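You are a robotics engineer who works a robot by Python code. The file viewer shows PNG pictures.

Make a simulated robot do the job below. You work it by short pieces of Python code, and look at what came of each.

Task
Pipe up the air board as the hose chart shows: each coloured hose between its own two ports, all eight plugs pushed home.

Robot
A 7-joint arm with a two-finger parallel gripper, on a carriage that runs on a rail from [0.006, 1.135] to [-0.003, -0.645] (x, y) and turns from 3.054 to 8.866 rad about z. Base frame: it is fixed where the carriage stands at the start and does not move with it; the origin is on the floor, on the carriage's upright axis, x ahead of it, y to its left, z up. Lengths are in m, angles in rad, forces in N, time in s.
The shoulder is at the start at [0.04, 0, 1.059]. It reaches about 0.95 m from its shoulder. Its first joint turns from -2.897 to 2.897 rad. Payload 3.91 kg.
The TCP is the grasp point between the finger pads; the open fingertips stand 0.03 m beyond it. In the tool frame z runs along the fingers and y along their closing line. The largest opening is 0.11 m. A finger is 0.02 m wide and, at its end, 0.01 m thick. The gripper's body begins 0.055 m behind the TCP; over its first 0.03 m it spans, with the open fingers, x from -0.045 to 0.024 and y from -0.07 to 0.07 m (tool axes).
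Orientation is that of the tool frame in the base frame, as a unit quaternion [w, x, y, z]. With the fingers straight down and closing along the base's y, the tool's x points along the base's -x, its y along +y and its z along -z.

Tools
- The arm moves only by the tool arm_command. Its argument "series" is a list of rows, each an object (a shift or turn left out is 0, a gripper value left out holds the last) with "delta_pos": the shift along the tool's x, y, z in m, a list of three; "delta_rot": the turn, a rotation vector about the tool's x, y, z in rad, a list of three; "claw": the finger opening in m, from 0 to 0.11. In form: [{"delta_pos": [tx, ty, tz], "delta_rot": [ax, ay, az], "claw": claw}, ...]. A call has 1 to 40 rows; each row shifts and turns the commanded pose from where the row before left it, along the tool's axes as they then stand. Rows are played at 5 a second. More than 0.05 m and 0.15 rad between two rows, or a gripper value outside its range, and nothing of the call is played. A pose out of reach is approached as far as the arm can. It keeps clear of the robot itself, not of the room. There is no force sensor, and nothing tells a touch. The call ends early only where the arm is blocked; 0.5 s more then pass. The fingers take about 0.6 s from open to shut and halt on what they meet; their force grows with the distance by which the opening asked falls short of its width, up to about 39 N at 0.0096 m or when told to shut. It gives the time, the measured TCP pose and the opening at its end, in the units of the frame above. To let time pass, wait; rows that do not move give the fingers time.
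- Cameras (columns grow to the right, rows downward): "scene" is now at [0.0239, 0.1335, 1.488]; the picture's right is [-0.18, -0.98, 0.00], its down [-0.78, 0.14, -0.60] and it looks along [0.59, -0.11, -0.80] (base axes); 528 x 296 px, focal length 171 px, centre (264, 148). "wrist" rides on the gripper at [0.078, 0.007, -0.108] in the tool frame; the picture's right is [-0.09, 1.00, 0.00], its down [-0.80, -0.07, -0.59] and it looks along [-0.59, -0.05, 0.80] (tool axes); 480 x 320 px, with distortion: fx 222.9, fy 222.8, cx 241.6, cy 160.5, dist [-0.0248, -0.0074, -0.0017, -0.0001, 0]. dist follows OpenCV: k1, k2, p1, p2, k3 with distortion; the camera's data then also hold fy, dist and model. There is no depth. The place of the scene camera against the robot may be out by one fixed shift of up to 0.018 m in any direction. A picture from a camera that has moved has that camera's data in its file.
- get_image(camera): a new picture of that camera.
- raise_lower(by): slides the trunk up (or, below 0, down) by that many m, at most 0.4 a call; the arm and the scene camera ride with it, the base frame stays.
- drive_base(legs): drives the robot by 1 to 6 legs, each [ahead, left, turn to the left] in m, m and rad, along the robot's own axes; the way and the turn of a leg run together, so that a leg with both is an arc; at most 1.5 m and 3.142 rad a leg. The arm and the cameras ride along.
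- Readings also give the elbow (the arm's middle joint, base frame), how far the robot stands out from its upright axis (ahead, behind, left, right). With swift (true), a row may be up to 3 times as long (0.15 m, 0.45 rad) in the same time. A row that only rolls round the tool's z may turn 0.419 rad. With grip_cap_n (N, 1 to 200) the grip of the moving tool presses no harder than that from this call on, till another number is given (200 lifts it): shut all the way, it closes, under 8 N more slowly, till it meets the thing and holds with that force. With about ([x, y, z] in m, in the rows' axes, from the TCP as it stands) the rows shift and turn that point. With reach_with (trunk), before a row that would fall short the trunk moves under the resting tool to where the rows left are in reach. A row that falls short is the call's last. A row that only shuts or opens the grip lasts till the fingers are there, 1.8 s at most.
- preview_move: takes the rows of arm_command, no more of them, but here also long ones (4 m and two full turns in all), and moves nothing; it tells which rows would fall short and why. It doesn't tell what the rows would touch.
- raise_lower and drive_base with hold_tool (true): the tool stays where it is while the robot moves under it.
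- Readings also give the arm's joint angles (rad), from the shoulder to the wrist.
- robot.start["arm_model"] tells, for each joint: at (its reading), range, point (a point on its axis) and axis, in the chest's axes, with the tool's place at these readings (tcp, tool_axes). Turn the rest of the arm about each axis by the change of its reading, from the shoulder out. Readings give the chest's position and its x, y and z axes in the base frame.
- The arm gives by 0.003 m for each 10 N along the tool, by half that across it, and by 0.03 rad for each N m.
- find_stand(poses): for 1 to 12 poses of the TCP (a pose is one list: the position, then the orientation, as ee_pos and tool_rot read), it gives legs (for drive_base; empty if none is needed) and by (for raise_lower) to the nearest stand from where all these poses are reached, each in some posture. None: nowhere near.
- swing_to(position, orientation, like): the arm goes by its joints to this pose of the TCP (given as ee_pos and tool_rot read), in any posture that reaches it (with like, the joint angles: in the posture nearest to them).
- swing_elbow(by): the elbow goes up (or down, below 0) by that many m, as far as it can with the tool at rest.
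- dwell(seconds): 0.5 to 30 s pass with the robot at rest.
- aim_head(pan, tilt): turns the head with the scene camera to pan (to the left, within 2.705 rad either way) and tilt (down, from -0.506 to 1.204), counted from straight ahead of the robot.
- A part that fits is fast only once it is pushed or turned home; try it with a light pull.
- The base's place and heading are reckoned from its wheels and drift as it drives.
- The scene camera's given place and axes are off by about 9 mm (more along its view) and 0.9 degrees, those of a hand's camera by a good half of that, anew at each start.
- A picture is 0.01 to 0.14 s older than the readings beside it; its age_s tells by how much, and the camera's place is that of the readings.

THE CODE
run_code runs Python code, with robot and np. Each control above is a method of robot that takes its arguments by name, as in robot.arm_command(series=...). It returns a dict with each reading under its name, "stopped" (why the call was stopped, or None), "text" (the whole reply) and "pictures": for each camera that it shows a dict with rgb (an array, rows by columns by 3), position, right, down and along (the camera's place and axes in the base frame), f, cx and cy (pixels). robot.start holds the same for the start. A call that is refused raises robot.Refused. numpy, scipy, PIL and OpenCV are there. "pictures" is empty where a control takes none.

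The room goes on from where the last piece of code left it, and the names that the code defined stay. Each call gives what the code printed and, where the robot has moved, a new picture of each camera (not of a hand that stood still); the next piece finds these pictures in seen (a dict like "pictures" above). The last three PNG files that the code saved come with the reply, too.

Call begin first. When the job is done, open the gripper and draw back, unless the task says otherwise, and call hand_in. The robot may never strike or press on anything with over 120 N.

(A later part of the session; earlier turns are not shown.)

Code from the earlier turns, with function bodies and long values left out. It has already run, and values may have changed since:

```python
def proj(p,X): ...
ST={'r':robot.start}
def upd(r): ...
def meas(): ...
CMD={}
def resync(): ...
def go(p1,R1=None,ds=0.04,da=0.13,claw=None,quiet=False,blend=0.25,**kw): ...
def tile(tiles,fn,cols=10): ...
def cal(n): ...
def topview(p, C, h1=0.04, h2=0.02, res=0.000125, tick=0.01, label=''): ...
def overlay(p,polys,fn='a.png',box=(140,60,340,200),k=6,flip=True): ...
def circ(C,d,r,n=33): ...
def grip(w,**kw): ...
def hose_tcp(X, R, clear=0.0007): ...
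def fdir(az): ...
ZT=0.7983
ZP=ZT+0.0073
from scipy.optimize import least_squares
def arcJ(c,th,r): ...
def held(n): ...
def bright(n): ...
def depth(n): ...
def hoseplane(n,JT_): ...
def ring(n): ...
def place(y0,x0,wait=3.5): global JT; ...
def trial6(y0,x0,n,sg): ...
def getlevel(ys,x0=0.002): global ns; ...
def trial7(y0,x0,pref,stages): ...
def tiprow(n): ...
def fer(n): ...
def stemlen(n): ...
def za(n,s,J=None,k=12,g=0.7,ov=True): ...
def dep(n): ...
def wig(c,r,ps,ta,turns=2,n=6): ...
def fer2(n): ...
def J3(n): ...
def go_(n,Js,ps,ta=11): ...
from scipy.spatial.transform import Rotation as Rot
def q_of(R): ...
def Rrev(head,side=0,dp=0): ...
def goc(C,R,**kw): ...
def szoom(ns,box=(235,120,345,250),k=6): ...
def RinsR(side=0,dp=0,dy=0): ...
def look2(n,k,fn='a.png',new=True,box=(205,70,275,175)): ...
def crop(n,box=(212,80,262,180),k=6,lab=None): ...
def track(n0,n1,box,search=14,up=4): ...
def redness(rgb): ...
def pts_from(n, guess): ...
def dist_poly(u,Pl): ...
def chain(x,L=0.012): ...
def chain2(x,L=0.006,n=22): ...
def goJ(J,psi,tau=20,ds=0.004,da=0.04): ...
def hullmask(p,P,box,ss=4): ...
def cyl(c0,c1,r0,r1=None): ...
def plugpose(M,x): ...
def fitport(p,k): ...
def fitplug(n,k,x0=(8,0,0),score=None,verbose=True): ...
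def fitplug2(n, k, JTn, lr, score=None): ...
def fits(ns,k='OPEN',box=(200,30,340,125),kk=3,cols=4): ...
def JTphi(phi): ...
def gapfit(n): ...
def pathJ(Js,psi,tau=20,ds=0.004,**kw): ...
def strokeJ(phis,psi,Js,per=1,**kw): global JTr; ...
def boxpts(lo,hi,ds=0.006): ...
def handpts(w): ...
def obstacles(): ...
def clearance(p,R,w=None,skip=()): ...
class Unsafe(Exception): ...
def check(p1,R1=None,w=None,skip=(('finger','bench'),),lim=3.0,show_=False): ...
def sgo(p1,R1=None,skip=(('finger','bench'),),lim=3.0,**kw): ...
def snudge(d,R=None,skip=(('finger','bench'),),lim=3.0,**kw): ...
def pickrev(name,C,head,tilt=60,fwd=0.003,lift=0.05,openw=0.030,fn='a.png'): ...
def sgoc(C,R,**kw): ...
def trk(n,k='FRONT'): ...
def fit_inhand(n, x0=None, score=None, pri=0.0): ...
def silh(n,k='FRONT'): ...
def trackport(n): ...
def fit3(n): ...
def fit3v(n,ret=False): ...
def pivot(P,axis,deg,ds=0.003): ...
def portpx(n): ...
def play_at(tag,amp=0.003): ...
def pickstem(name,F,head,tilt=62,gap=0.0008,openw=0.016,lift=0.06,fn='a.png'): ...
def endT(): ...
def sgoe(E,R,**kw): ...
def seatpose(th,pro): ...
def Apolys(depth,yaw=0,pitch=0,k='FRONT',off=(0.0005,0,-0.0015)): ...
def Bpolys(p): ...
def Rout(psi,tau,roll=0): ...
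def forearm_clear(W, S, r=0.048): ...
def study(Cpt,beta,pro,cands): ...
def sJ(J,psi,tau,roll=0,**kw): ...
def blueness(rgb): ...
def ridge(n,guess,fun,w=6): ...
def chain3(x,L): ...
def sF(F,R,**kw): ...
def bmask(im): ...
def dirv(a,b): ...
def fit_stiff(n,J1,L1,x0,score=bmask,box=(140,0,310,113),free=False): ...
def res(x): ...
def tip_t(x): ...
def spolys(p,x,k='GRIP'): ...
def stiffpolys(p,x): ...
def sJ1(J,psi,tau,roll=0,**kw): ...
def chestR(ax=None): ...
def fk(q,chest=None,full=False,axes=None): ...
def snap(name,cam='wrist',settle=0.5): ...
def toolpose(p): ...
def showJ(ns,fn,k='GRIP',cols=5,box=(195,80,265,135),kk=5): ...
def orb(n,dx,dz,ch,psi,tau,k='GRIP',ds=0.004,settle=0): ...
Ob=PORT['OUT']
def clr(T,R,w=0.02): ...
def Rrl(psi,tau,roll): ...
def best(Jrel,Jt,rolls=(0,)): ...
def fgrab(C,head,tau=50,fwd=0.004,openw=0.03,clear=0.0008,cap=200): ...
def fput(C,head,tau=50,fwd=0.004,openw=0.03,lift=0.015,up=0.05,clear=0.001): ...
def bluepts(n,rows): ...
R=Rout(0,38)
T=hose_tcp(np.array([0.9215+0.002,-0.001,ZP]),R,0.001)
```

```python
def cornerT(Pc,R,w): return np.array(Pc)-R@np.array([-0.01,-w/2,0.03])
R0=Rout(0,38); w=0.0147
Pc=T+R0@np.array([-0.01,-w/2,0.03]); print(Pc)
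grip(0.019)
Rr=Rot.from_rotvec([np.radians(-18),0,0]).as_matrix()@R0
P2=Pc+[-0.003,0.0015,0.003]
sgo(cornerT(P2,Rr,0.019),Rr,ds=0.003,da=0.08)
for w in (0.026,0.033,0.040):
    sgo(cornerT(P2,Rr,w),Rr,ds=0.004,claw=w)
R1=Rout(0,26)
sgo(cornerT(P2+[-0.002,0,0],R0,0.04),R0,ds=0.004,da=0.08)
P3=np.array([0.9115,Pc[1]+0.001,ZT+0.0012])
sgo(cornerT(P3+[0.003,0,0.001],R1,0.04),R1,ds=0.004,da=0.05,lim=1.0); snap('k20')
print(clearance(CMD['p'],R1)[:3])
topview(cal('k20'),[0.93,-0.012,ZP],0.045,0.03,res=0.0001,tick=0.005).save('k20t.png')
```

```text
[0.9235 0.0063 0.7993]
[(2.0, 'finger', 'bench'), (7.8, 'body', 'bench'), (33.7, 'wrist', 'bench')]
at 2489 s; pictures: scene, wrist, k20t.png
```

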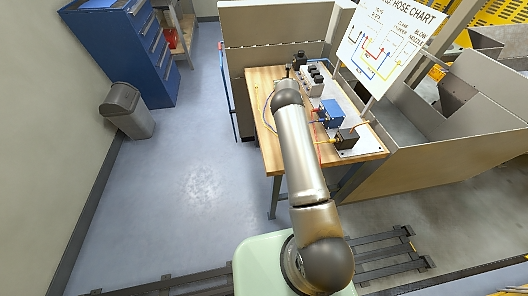

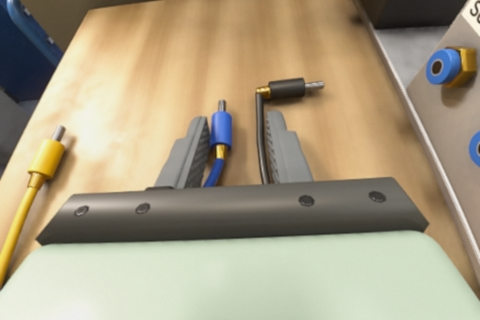

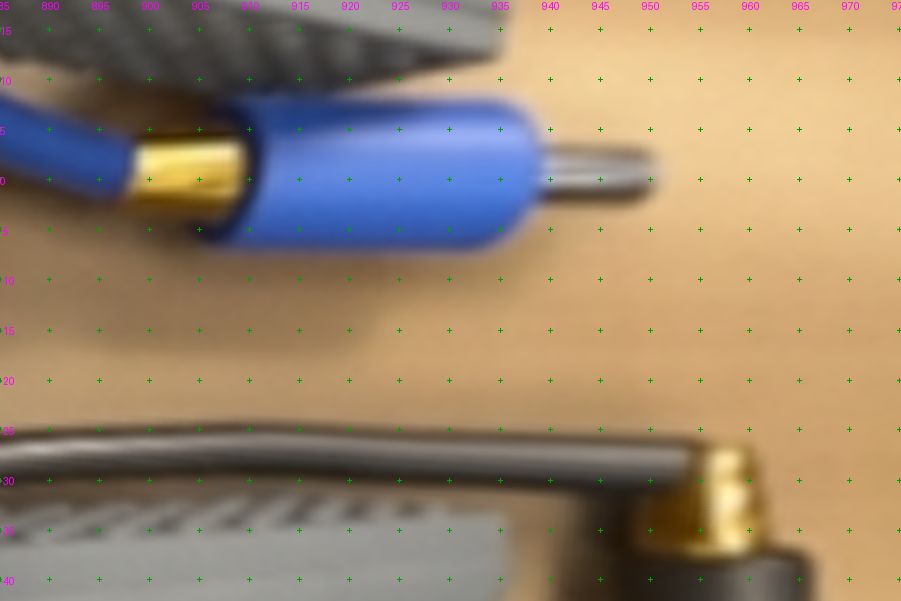

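```python
def rcornerT(Pc,R,w): return np.array(Pc)-R@np.array([-0.01,w/2,0.03])
Pr=np.array([0.9130,P3[1]-0.040+0.003,ZT+0.0015])
for w in (0.034,0.028,0.0235):
    sgo(rcornerT(Pr,R1,w),R1,ds=0.003,claw=w,lim=1.0)
snap('k21'); print(ST['r']['grip_width'],meas()[0]+meas()[1]@np.array([-0.01,0,0.03]))
topview(cal('k21'),[0.93,-0.018,ZP],0.045,0.025,res=0.0001,tick=0.005).save('k21t.png')
```

```text
0.0229 [ 0.9138 -0.0163  0.7997]
at 2491 s; pictures: scene, wrist, k21t.png
```

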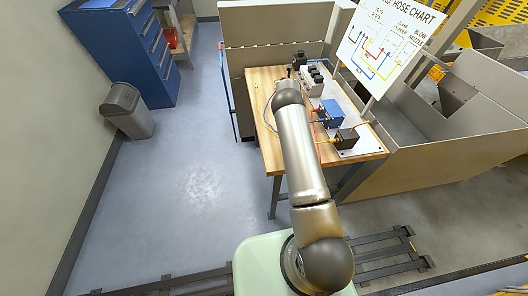

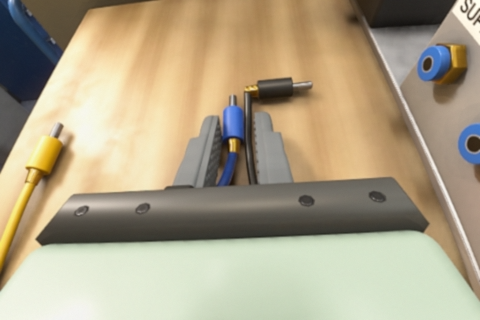

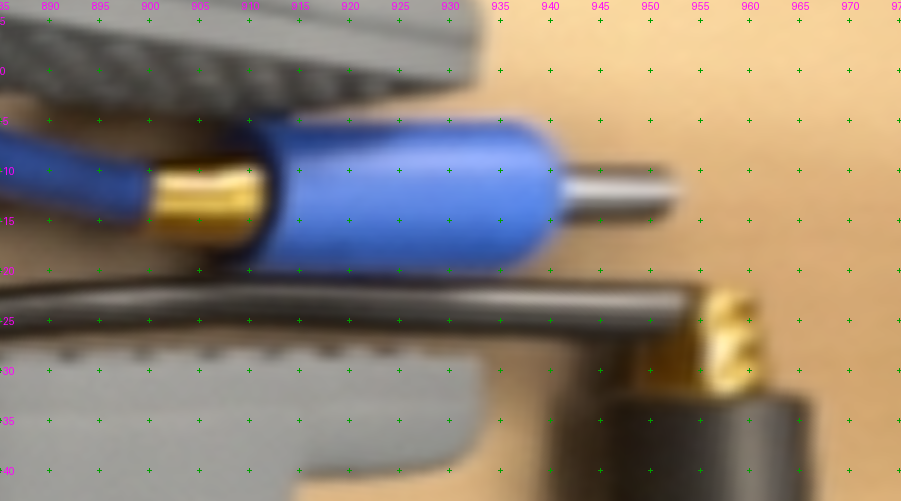

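```python
snudge([-0.0006,0,-0.0005],lim=0.5)
grip(0.0,grip_cap_n=12); snap('k22a'); print(ST['r']['grip_width'])
upd(robot.dwell(seconds=2)); print(ST['r']['grip_width'])
grip(0.0,grip_cap_n=200); snap('k22b'); print(ST['r']['grip_width'])
upd(robot.dwell(seconds=3)); snap('k22c'); print(ST['r']['grip_width'])
tile([crop(n,(212,75,282,175),k=7) for n in ['k22a','k22b','k22c']],'k22.png',3)
```

```text
0.0172
0.0172
0.0132
0.0132
at 2506 s; pictures: scene, wrist, k22.png
```

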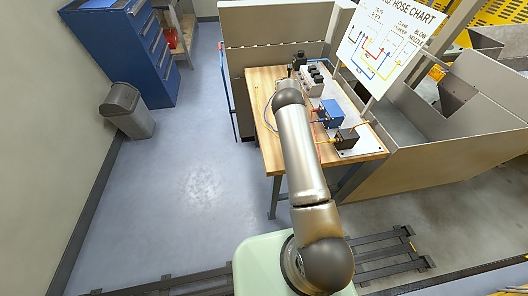

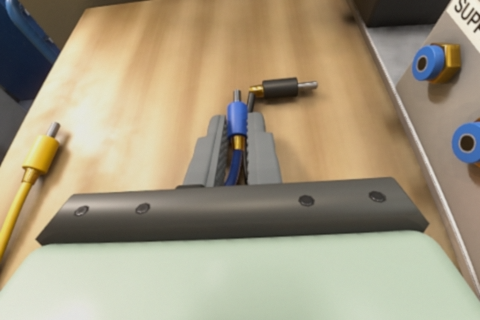

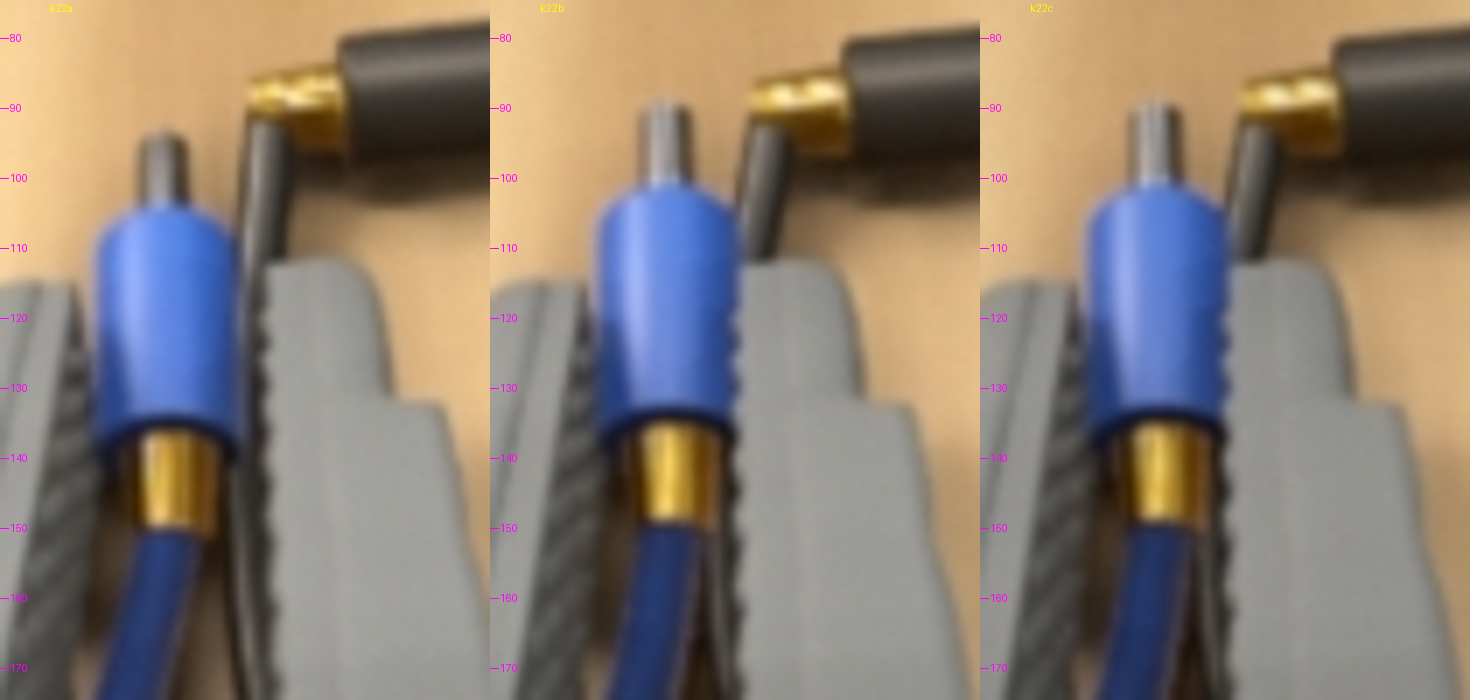

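```python
grip(0.0245,grip_cap_n=12); snap('k23',settle=1.0); print(ST['r']['grip_width'])
topview(cal('k23'),[0.93,-0.018,ZP],0.045,0.025,res=0.0001,tick=0.005).save('k23t.png')
```

```text
0.0244
at 2507 s; pictures: scene, wrist, k23t.png
```

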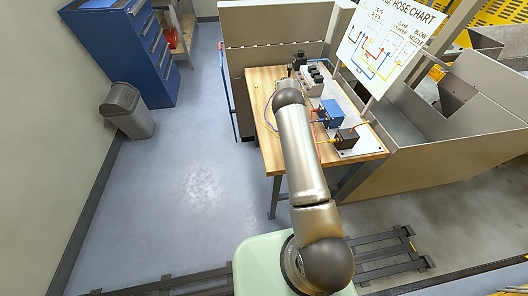

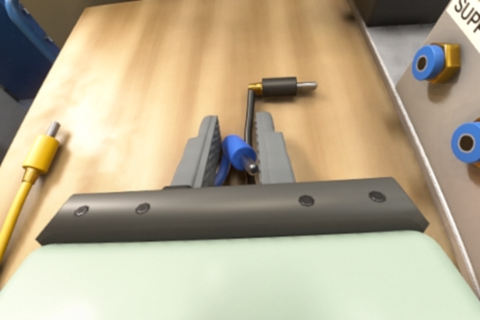

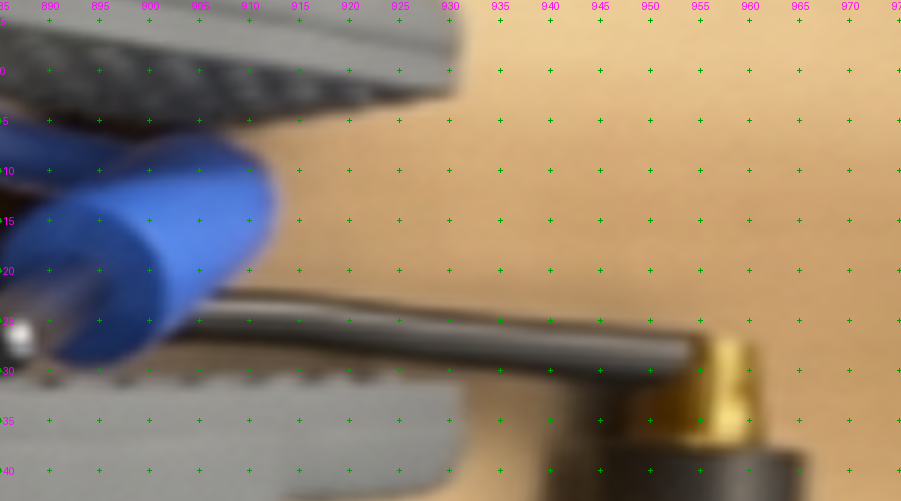

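```python
def Sgeom(R,s1=0.016,tipB=0.034,tp=26,az=33,dist=0.0088,droop=13):
    u=np.array([np.sin(np.radians(tp)),0,np.cos(np.radians(tp))]); n=np.array([np.cos(np.radians(tp)),0,-np.sin(np.radians(tp))])
    B0=np.array([-0.002,-0.0014,0.03]); h0=B0+dist*(np.cos(np.radians(az))*np.array([0,1,0])-np.sin(np.radians(az))*n)
    h0=h0+u*(0.03-h0[2])/u[2]; J1=h0+s1*u; Bt=B0+tipB*u
    g=R.T@np.array([0,0,-1.]); yb=R.T@np.array([0,1.,0])
    d=u+np.tan(np.radians(droop))*(g-u*(g@u)); d/=np.linalg.norm(d)
    L=(Bt-J1)@u; Pn=J1+d*L/(d@u)           # unloaded link 1 at the stem tip
    e=R@(Pn-Bt)                              # world offset from stem axis
    yy=yb-u*(yb@u); yy/=np.linalg.norm(yy); P=Bt-0.0057*yy; d2=(P-J1)/np.linalg.norm(P-J1)
    return J1+0.025*d2, e, np.degrees(np.arccos(d2@u)), R@d2
for roll in (-35,-45,-55,-65):
    b=None
    for psi in range(0,18,2):
        for tau in range(4,20,1):
            R=Rout(psi,tau,roll); Jt,e,ang,dw=Sgeom(R); T=Ob+[0,0.041,0]-R@Jt; W=T-0.205*R[:,2]
            if b is not None and W[0]>=b[0]: continue
            c=clr(T,R,0.017)
            if c[0]>=2.5: b=(W[0].round(4),psi,tau,roll,c,W.round(3),(e*1000).round(1),round(ang),dw.round(2))
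    print(b)
```

```text
(np.float64(0.7834), 8, 8, -35, (3.2, 'body', 'cSUPPLY'), array([ 0.783, -0.05 ,  0.877]), array([ 2. , -8.6, -4. ]), 9, array([0.94, 0.27, 0.22]))
(np.float64(0.7843), 10, 8, -45, (2.9, 'body', 'bench'), array([ 0.784, -0.043,  0.879]), array([ 1.7, -8.4, -2.7]), 9, array([0.95, 0.28, 0.1 ]))
(np.float64(0.7861), 10, 11, -55, (2.5, 'body', 'cSUPPLY'), array([ 0.786, -0.045,  0.896]), array([ 1.7, -8.1, -1.6]), 11, array([ 0.95,  0.31, -0.07]))
(np.float64(0.7843), 10, 8, -65, (3.3, 'body', 'bench'), array([ 0.784, -0.045,  0.885]), array([ 1.8, -7.3, -0.2]), 13, array([ 0.94,  0.31, -0.16]))
at 2507 s; pictures: none, as the robot has not moved
```

```python
sgo(CMD['p']+[0,0.002,0.009],ds=0.003,lim=0.5); snap('k24a')
grip(0.0,grip_cap_n=10); print(ST['r']['grip_width']); snap('k24b')
tile([crop(n,(200,75,290,190),k=6) for n in ['k24a','k24b']],'k24.png',2)
```

```text
0.0002
at 2511 s; pictures: scene, wrist, k24.png
```

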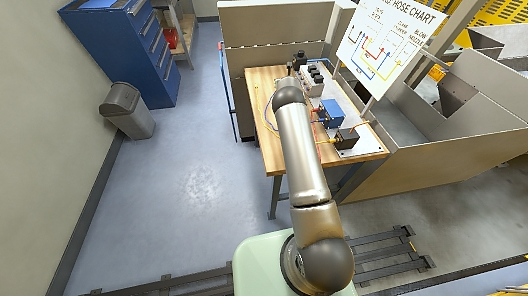

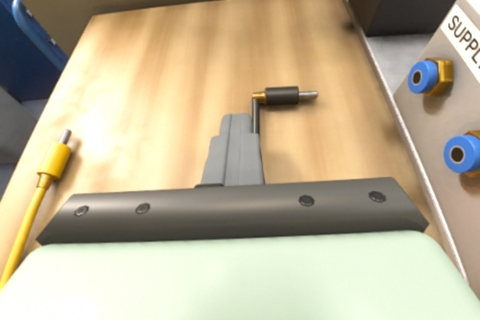

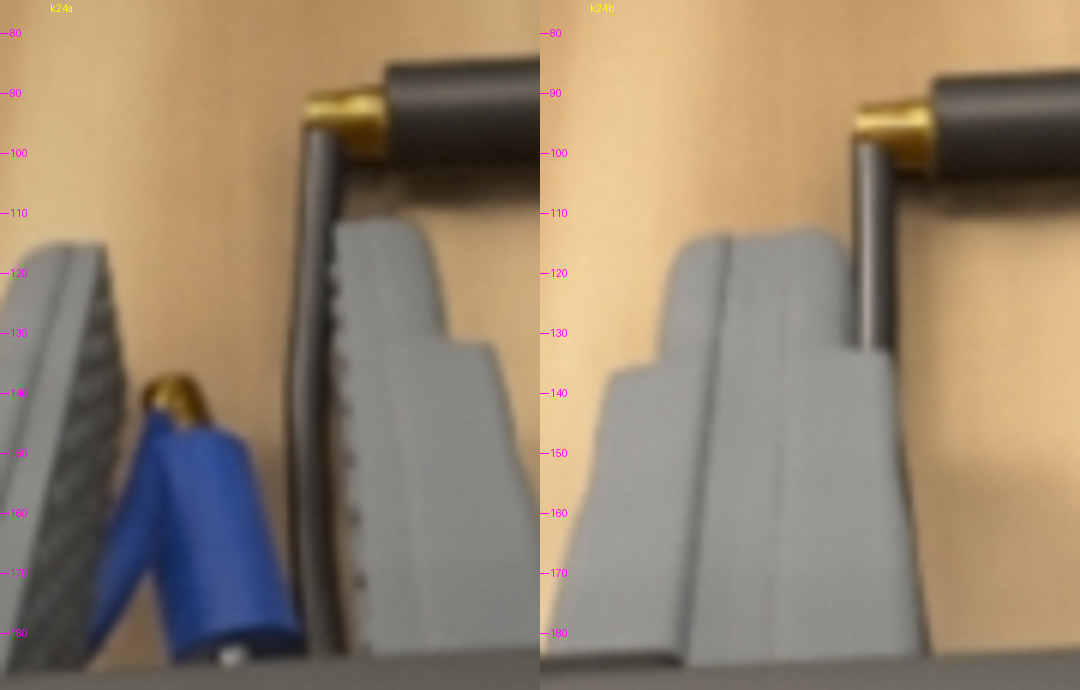

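```python
sgo(CMD['p']+[0,0,0.03],ds=0.01,lim=0.5); snap('k25a')
sF([0.82,-0.015,0.87],Rout(0,40),ds=0.02,claw=0.06); snap('k25')
print(ST['r']['joint angles'])
topview(cal('k25'),[0.88,-0.005,ZP],0.09,0.05,res=0.00015).save('k25t.png')
```

```text
[-0.075, 0.857, -0.504, 1.386, 1.55, 0.431, 1.735]
at 2515 s; pictures: scene, wrist, k25t.png
```

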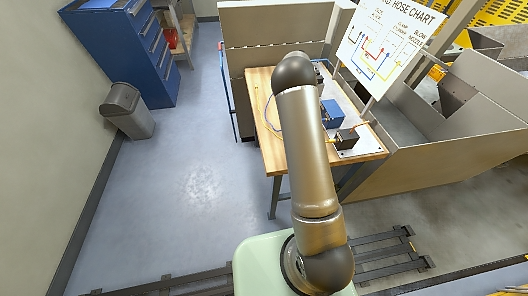

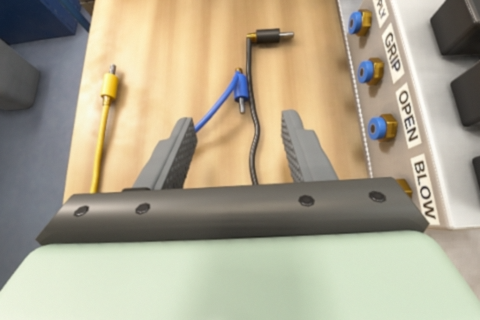

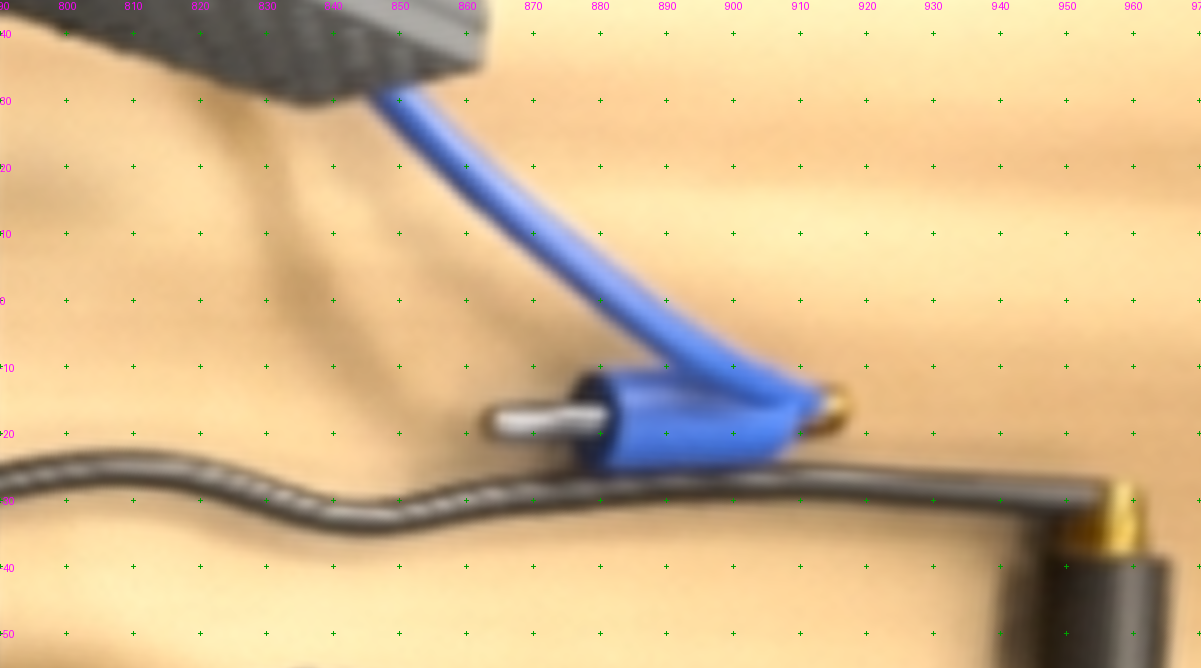

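```python
R=Rout(2,38); T=hose_tcp(np.array([0.940,-0.0285,ZP]),R,0.0008)
sgo(T+[0,0,0.03],R,ds=0.02,claw=0.016); sgo(T+[0,0,0.006],R,ds=0.008); sgo(T,R,ds=0.003); grip(0.0,grip_cap_n=200); print(ST['r']['grip_width'])
R2=Rout(-3,38); T2=hose_tcp(np.array([0.942,-0.047,ZP]),R2,0.0015)
sgo(T2,R2,ds=0.005); grip(0.014); sgo(T2+[0,0,0.03],R2,ds=0.01)
sF([0.845,-0.02,0.845],Rout(0,35),ds=0.02,claw=0.05); snap('k26')
topview(cal('k26'),[0.90,-0.025,ZP],0.075,0.045,res=0.000125).save('k26t.png')
```

```text
0.0041
at 2526 s; pictures: scene, wrist, k26t.png
```

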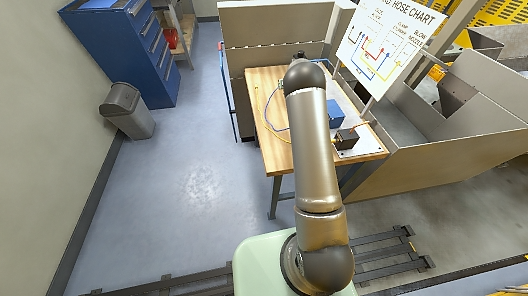

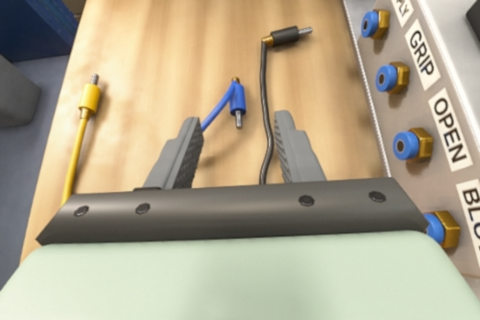

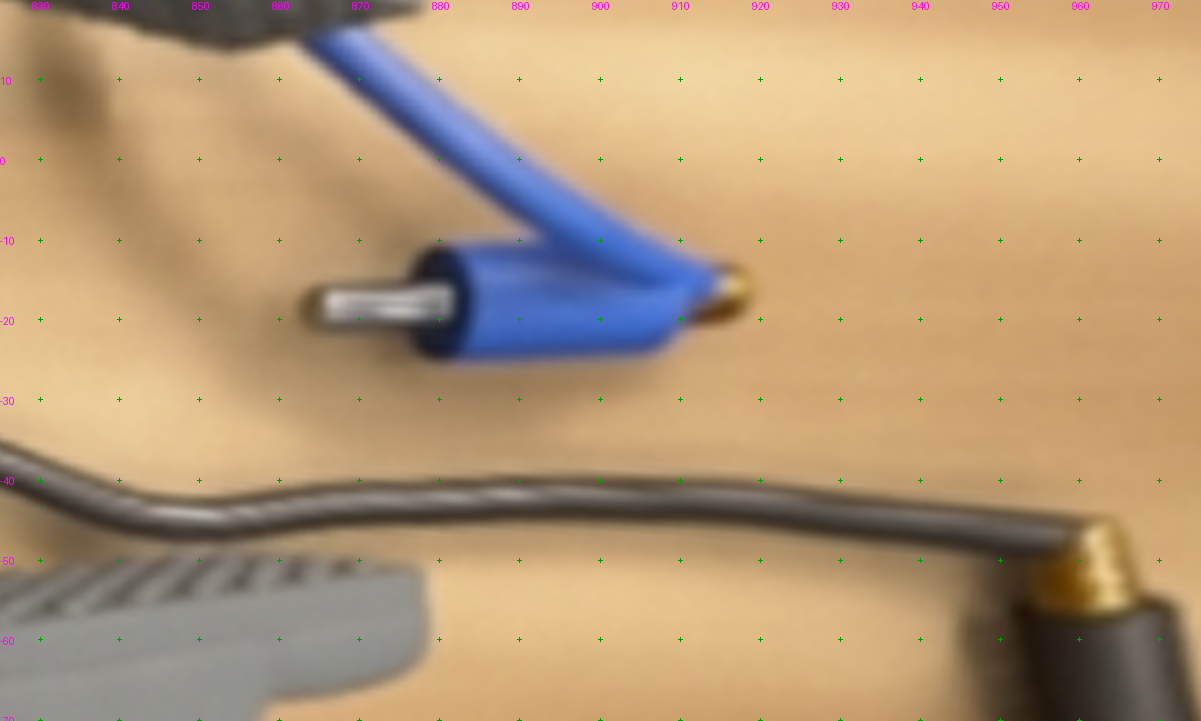

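```python
R=Rout(-2,26); f=fdir(2); Fs=np.array([0.880,-0.018,ZP]); s=0.014*np.tan(np.radians(26))+0.0008
T=hose_tcp(Fs-s*f,R,0.0007); print(clearance(T,R,0.012)[:3])
sgo(T-f*0.012+[0,0,0.022],R,ds=0.012,claw=0.012,lim=1); sgo(T-f*0.008+[0,0,0.004],R,ds=0.005,lim=1); sgo(T-f*0.004,R,ds=0.003,lim=1); snap('k27')
topview(cal('k27'),[0.89,-0.02,ZP],0.045,0.03,res=0.0001,tick=0.005).save('k27t.png')
```

```text
[(0.7, 'finger', 'bench'), (6.5, 'body', 'bench'), (32.4, 'wrist', 'bench')]
at 2530 s; pictures: scene, wrist, k27t.png
```

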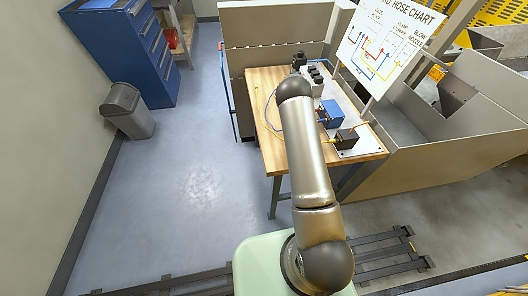

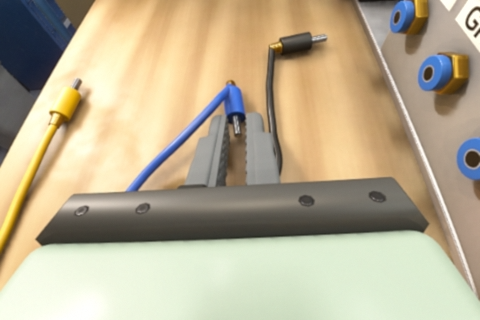

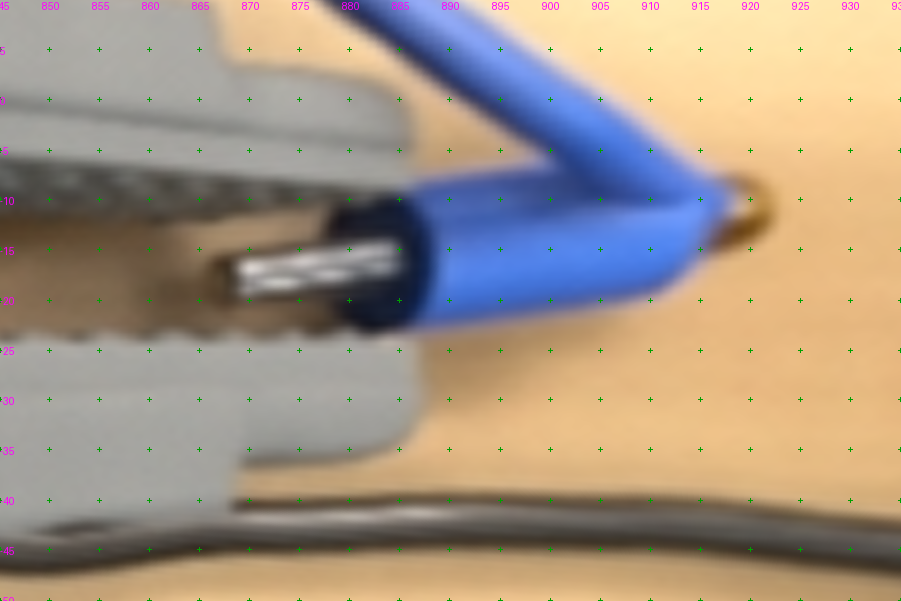

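```python
snudge([0.0065,0.001,0],ds=0.003,lim=0.3); grip(0.0,grip_cap_n=200); snap('k28a'); print(ST['r']['grip_width'])
snudge([0,0,0.02],ds=0.008,lim=0.3)
R=Rout(3,26); T=hose_tcp(np.array([0.9125,-0.0425,ZP]),R,0.0007)
sgo(T+[0,0,0.02],R,ds=0.01); sgo(T+[0,0,0.0085],R,ds=0.004); snap('k28')
print(meas()[0]+meas()[1]@np.array([-0.01,0,0.03]), clearance(T,R)[:4])
tile([crop(n,(205,65,285,165),k=7) for n in ['k28a','k28']],'k28.png',2)
topview(cal('k28'),[0.935,-0.045,ZT+0.005],0.045,0.025,res=0.0001,tick=0.005).save('k28t.png')
```

```text
0.0045
[ 0.912  -0.0425  0.8077] [(0.7, 'finger', 'bench'), (6.5, 'body', 'bench'), (25.3, 'body', 'cOPEN'), (27.9, 'body', 'cBLOW')]
at 2537 s; pictures: scene, wrist, k28.png, k28t.png
```

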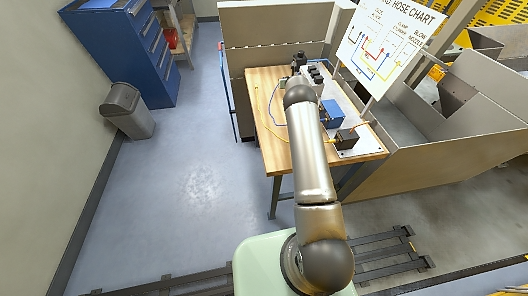

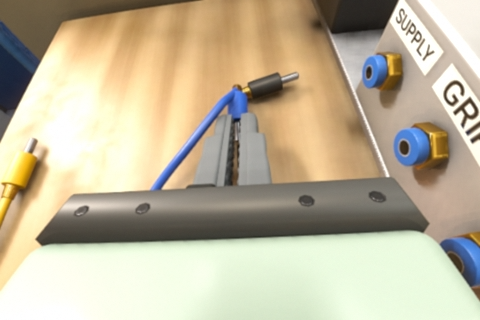

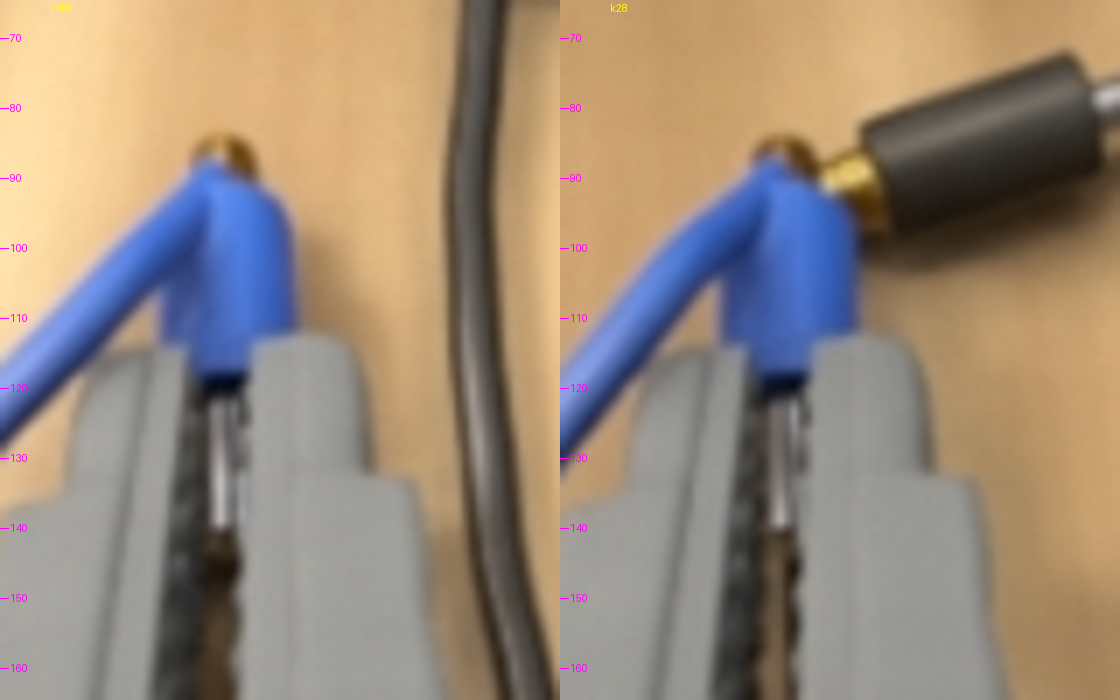

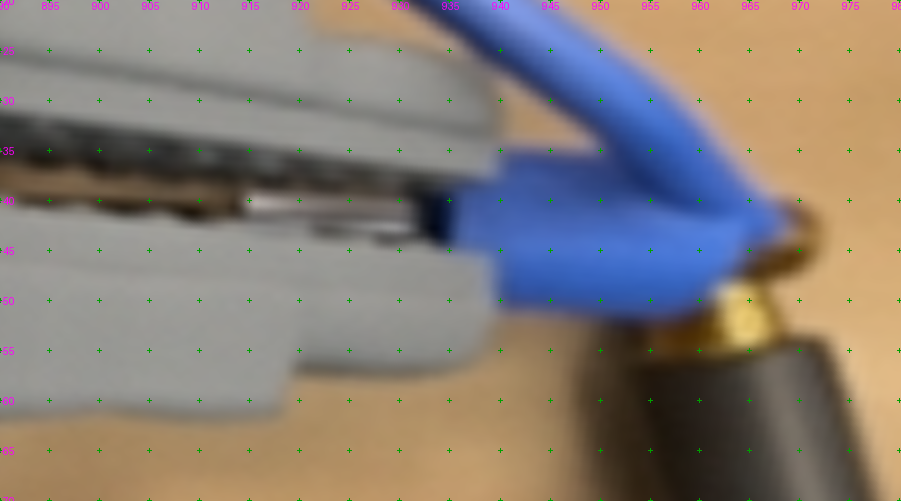

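```python
T=hose_tcp(np.array([0.9150,-0.0448,ZP]),R,0.0007)
sgo(T+[0,0,0.0085],R,ds=0.003); sgo(T+[0,0,0.0078],R,ds=0.002); snap('k29a')
grip(0.0085,grip_cap_n=200); snap('k29b'); print(ST['r']['grip_width'])
tile([crop(n,(205,65,285,175),k=7) for n in ['k29a','k29b']],'k29.png',2)
```

```text
0.0093
at 2544 s; pictures: scene, wrist, k29.png
```

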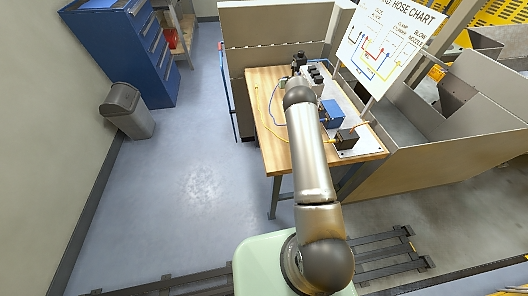

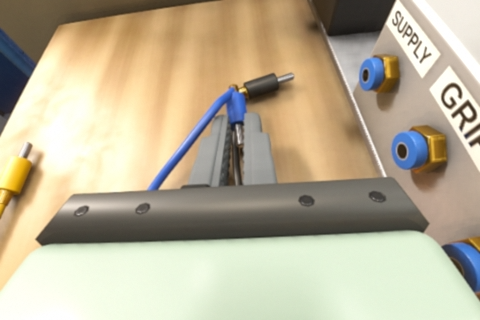

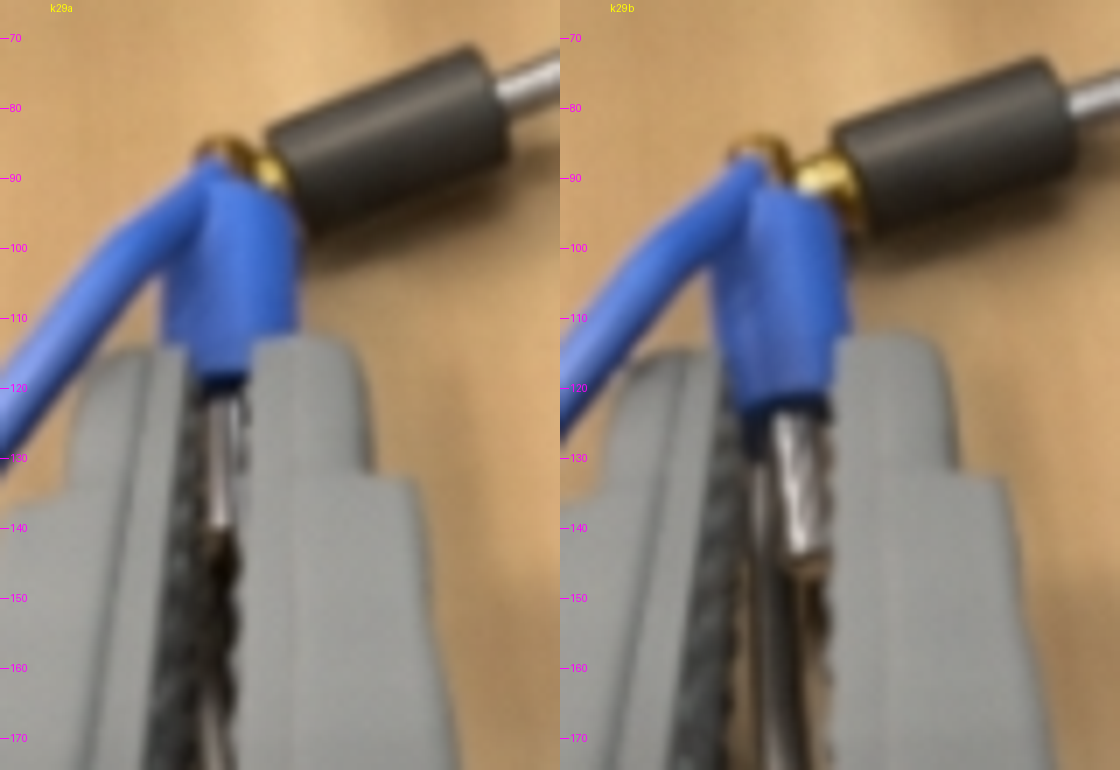

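```python
sgo(T+[0,0.0004,0.004],R,ds=0.002,lim=0.3); sgo(T+[0,0.0004,0],R,ds=0.002,lim=0.3); snap('k30a')
print(meas()[0]+meas()[1]@np.array([-0.01,0,0.03]))
grip(0.0,grip_cap_n=3); snap('k30b'); print(ST['r']['grip_width'])
tile([crop(n,(205,65,285,175),k=7) for n in ['k30a','k30b']],'k30.png',2)
```

```text
go err mm [0.7 0.1 4.4] deg [-0.36 -0.61 -0.13]
[ 0.9162 -0.0432  0.8036]
0.0054
at 2548 s; pictures: scene, wrist, k30.png
```

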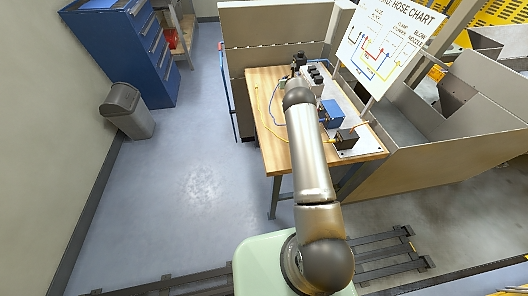

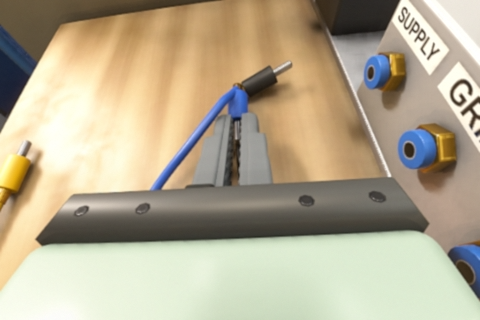

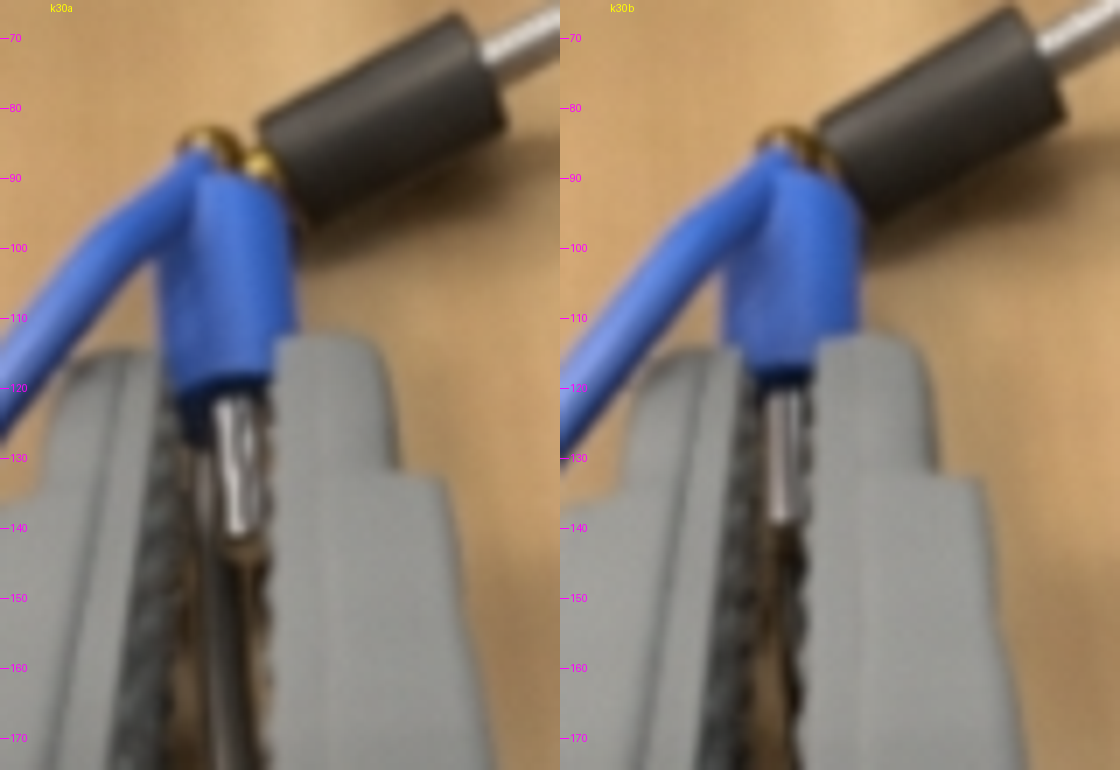

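```python
pm,Rm=meas(); go(pm+[0,0,0.002],R,ds=0.003,quiet=True); grip(0.0085,grip_cap_n=200); snap('k31a')
go(T+[-0.0045,0.0004,0.0055],R,ds=0.002,quiet=True); go(T+[-0.005,0.0004,0.002],R,ds=0.002,quiet=True); go(T+[-0.005,0.0004,0.0],R,ds=0.002,quiet=True); snap('k31b')
print(meas()[0]+meas()[1]@np.array([-0.01,0,0.03]),ST['r']['grip_width'])
tile([crop(n,(205,65,285,175),k=7) for n in ['k31a','k31b']],'k31.png',2)
topview(cal('k31b'),[0.935,-0.045,ZP],0.045,0.025,res=0.0001,tick=0.005).save('k31t.png')
```

```text
[ 0.9095 -0.0443  0.7995] 0.0091
at 2552 s; pictures: scene, wrist, k31.png, k31t.png
```

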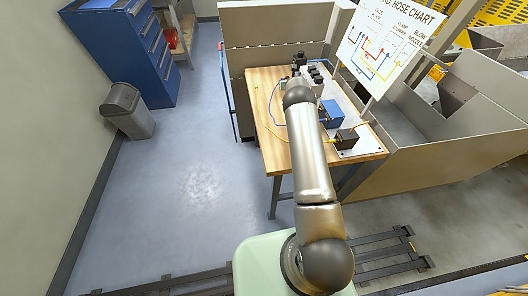

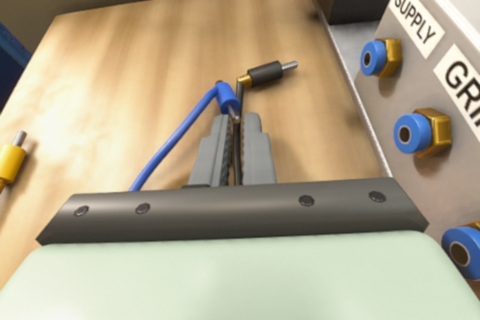

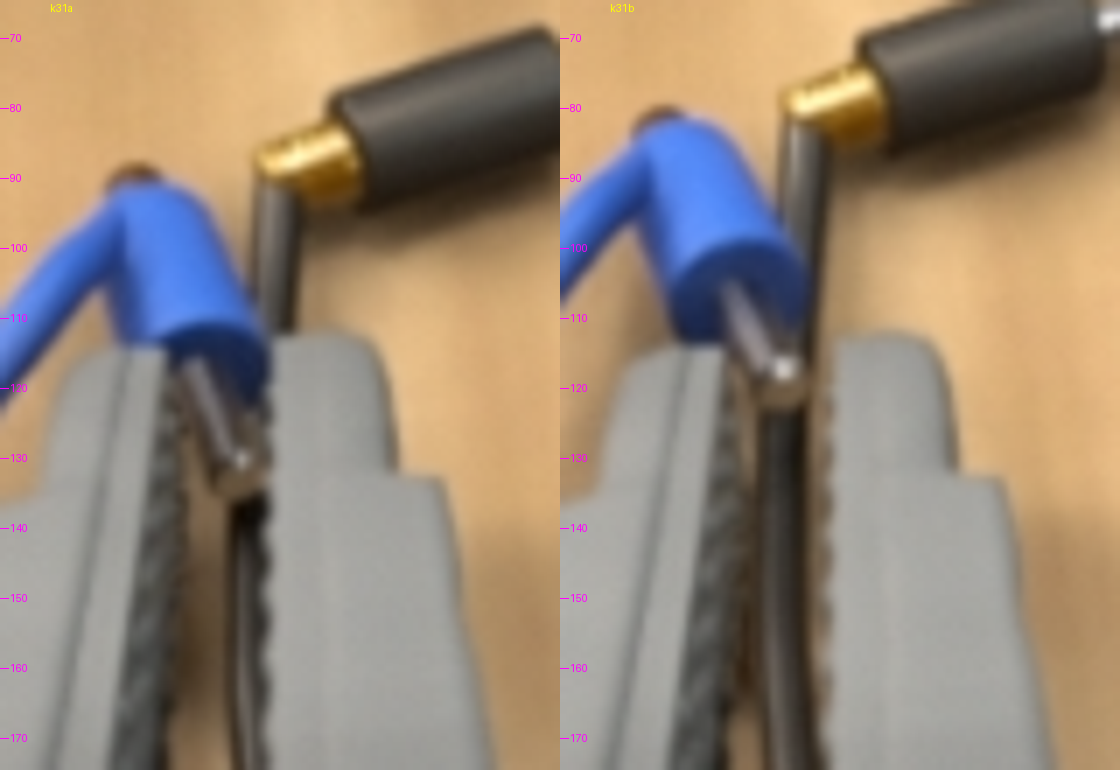

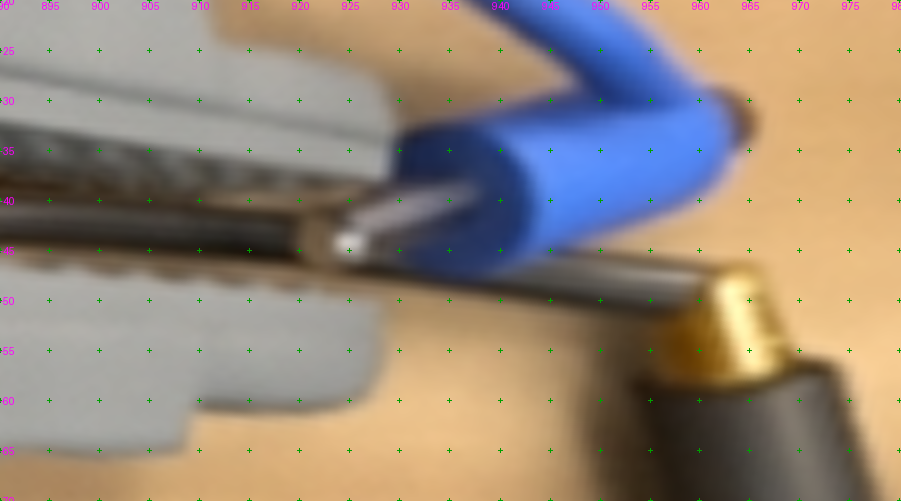

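```python
def Bpolys(tip,d):
    return [(circ(tip+d*s,d,r_),(0,255,255)) for s,r_ in((0,0.003),(0.016,0.003),(0.016,0.00735),(0.042,0.00735),(0.0525,0.0032))]
p=cal('k31b')
obs=[(0.0,(236.6,119.0)),(0.016,(229.8,106.3)),(0.0525,(219.8,82.8))]
def res(x):
    tip=x[:3]/1000; d=np.array([np.cos(x[4])*np.cos(x[3]),np.cos(x[4])*np.sin(x[3]),np.sin(x[4])])
    o=np.concatenate([proj(p,tip+d*s)[0]-uv for s,uv in obs])
    low=min((tip+d*0.042)[2]-0.00735*np.cos(x[4]),(tip+d*0.0525)[2]-0.0032)
    return np.r_[o,(low-ZT)*3000]
r=least_squares(res,[910,-45,815,0.2,-0.3]); x=r.x; print(x[:3].round(1),np.degrees(x[3:]).round(1),r.fun.round(2))
tipB=x[:3]/1000; dB=np.array([np.cos(x[4])*np.cos(x[3]),np.cos(x[4])*np.sin(x[3]),np.sin(x[4])])
print('tool',(p['Rt'].T@(tipB-p['t'])*1000).round(1),(p['Rt'].T@dB).round(2))
overlay(p,Bpolys(tipB,dB),'k31o.png',box=(205,65,275,135),k=12,flip=False)
```

```text
[915.4 -44.5 815.6] [ 13.8 -14. ] [-0.39 -0.01  0.59  0.   -0.2   0.01  0.  ]
tool [ 7.1 -0.1 28.2] [ 0.19 -0.28  0.94]
at 2552 s; pictures: k31o.png
```

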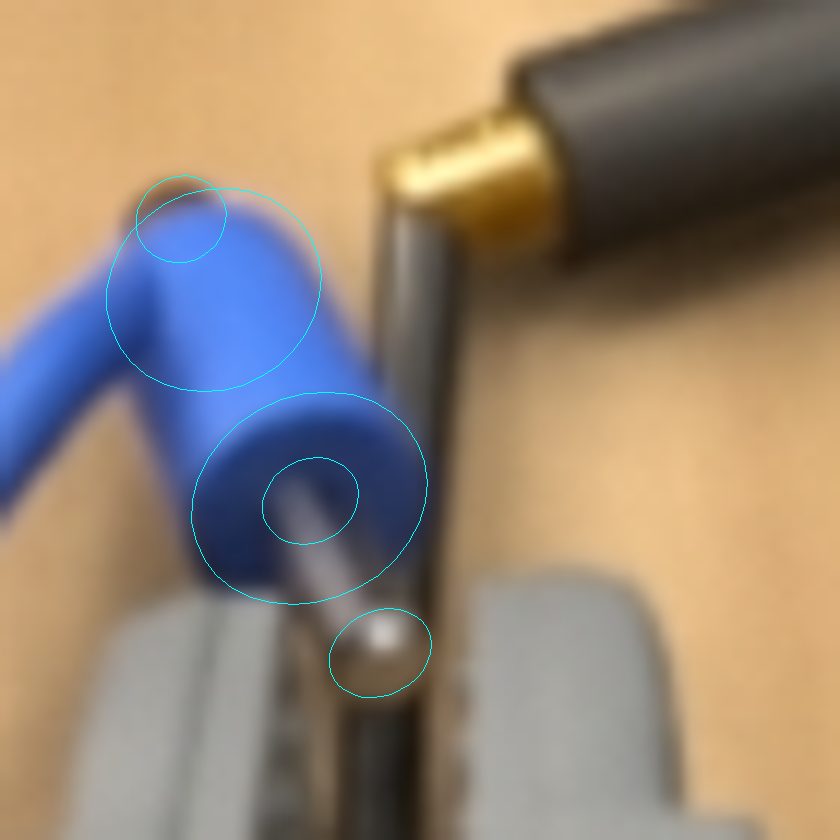

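```python
Rg=Rout(-9,26); Tg=tipB-Rg@np.array([-0.0012,-0.0012,0.0178]); print(Tg+Rg@np.array([-0.01,0,0.03]))
go(CMD['p']+[0,0,0.0033],ds=0.002,quiet=True,claw=0.013)
go(Tg-fdir(9)*0.005,Rg,ds=0.003,da=0.05,quiet=True); go(Tg,Rg,ds=0.002,quiet=True); snap('k32a')
grip(0.0,grip_cap_n=4); snap('k32b'); print(ST['r']['grip_width'])
go(Tg+[0,0.003,0.02],Rg,ds=0.005,quiet=True); snap('k32c')
tile([crop(n,(205,65,285,165),k=6) for n in ['k32a','k32b','k32c']],'k32.png',3)
```

```text
[ 0.9226 -0.0446  0.8023]
0.0059
at 2559 s; pictures: scene, wrist, k32.png
```

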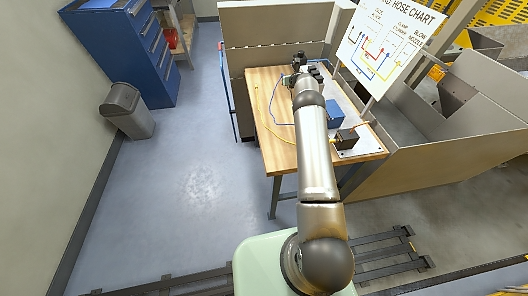

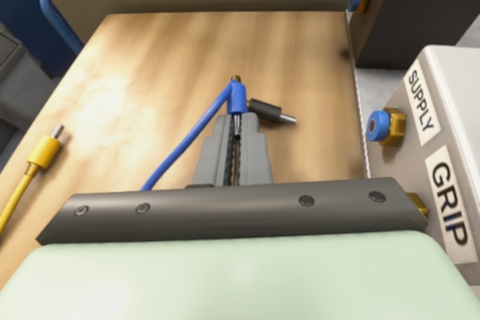

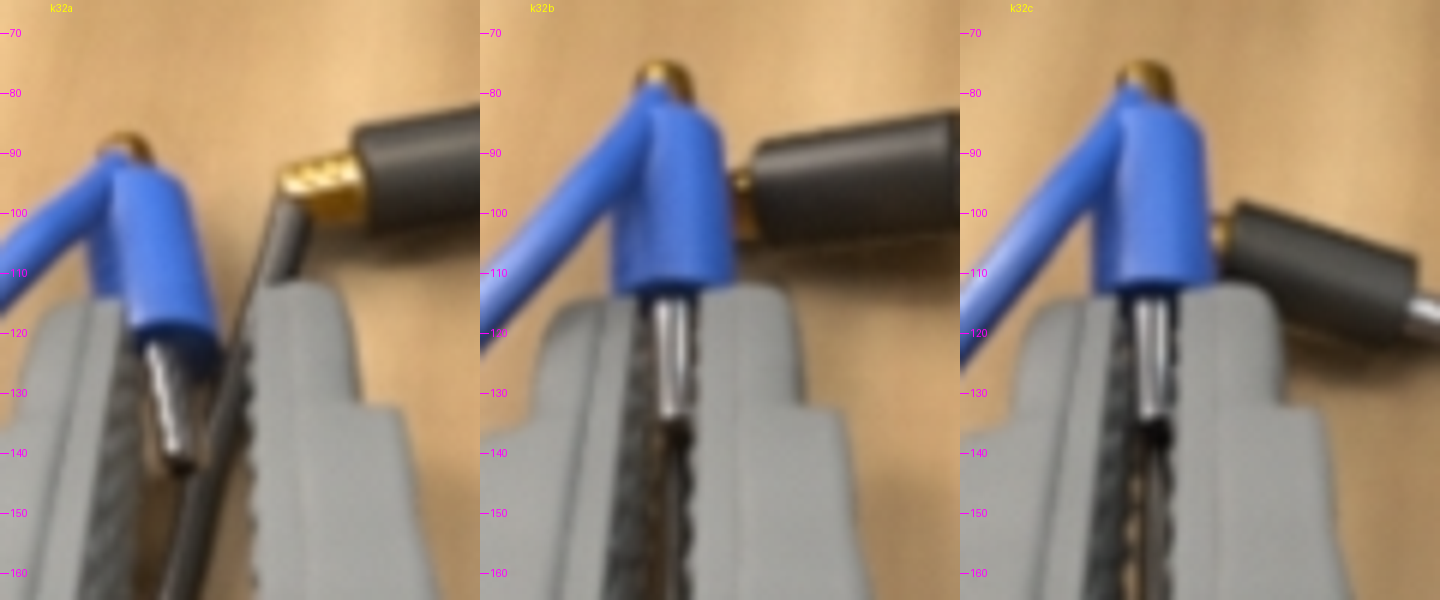

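```python
grip(0.0,grip_cap_n=15); print(ST['r']['grip_width']); snap('k33a')
grip(0.0,grip_cap_n=200); print(ST['r']['grip_width']); snap('k33b')
tile([crop(n,(205,65,305,165),k=7) for n in ['k33a','k33b']],'k33.png',2)
```

```text
0.0055
0.0052
at 2561 s; pictures: scene, wrist, k33.png
```

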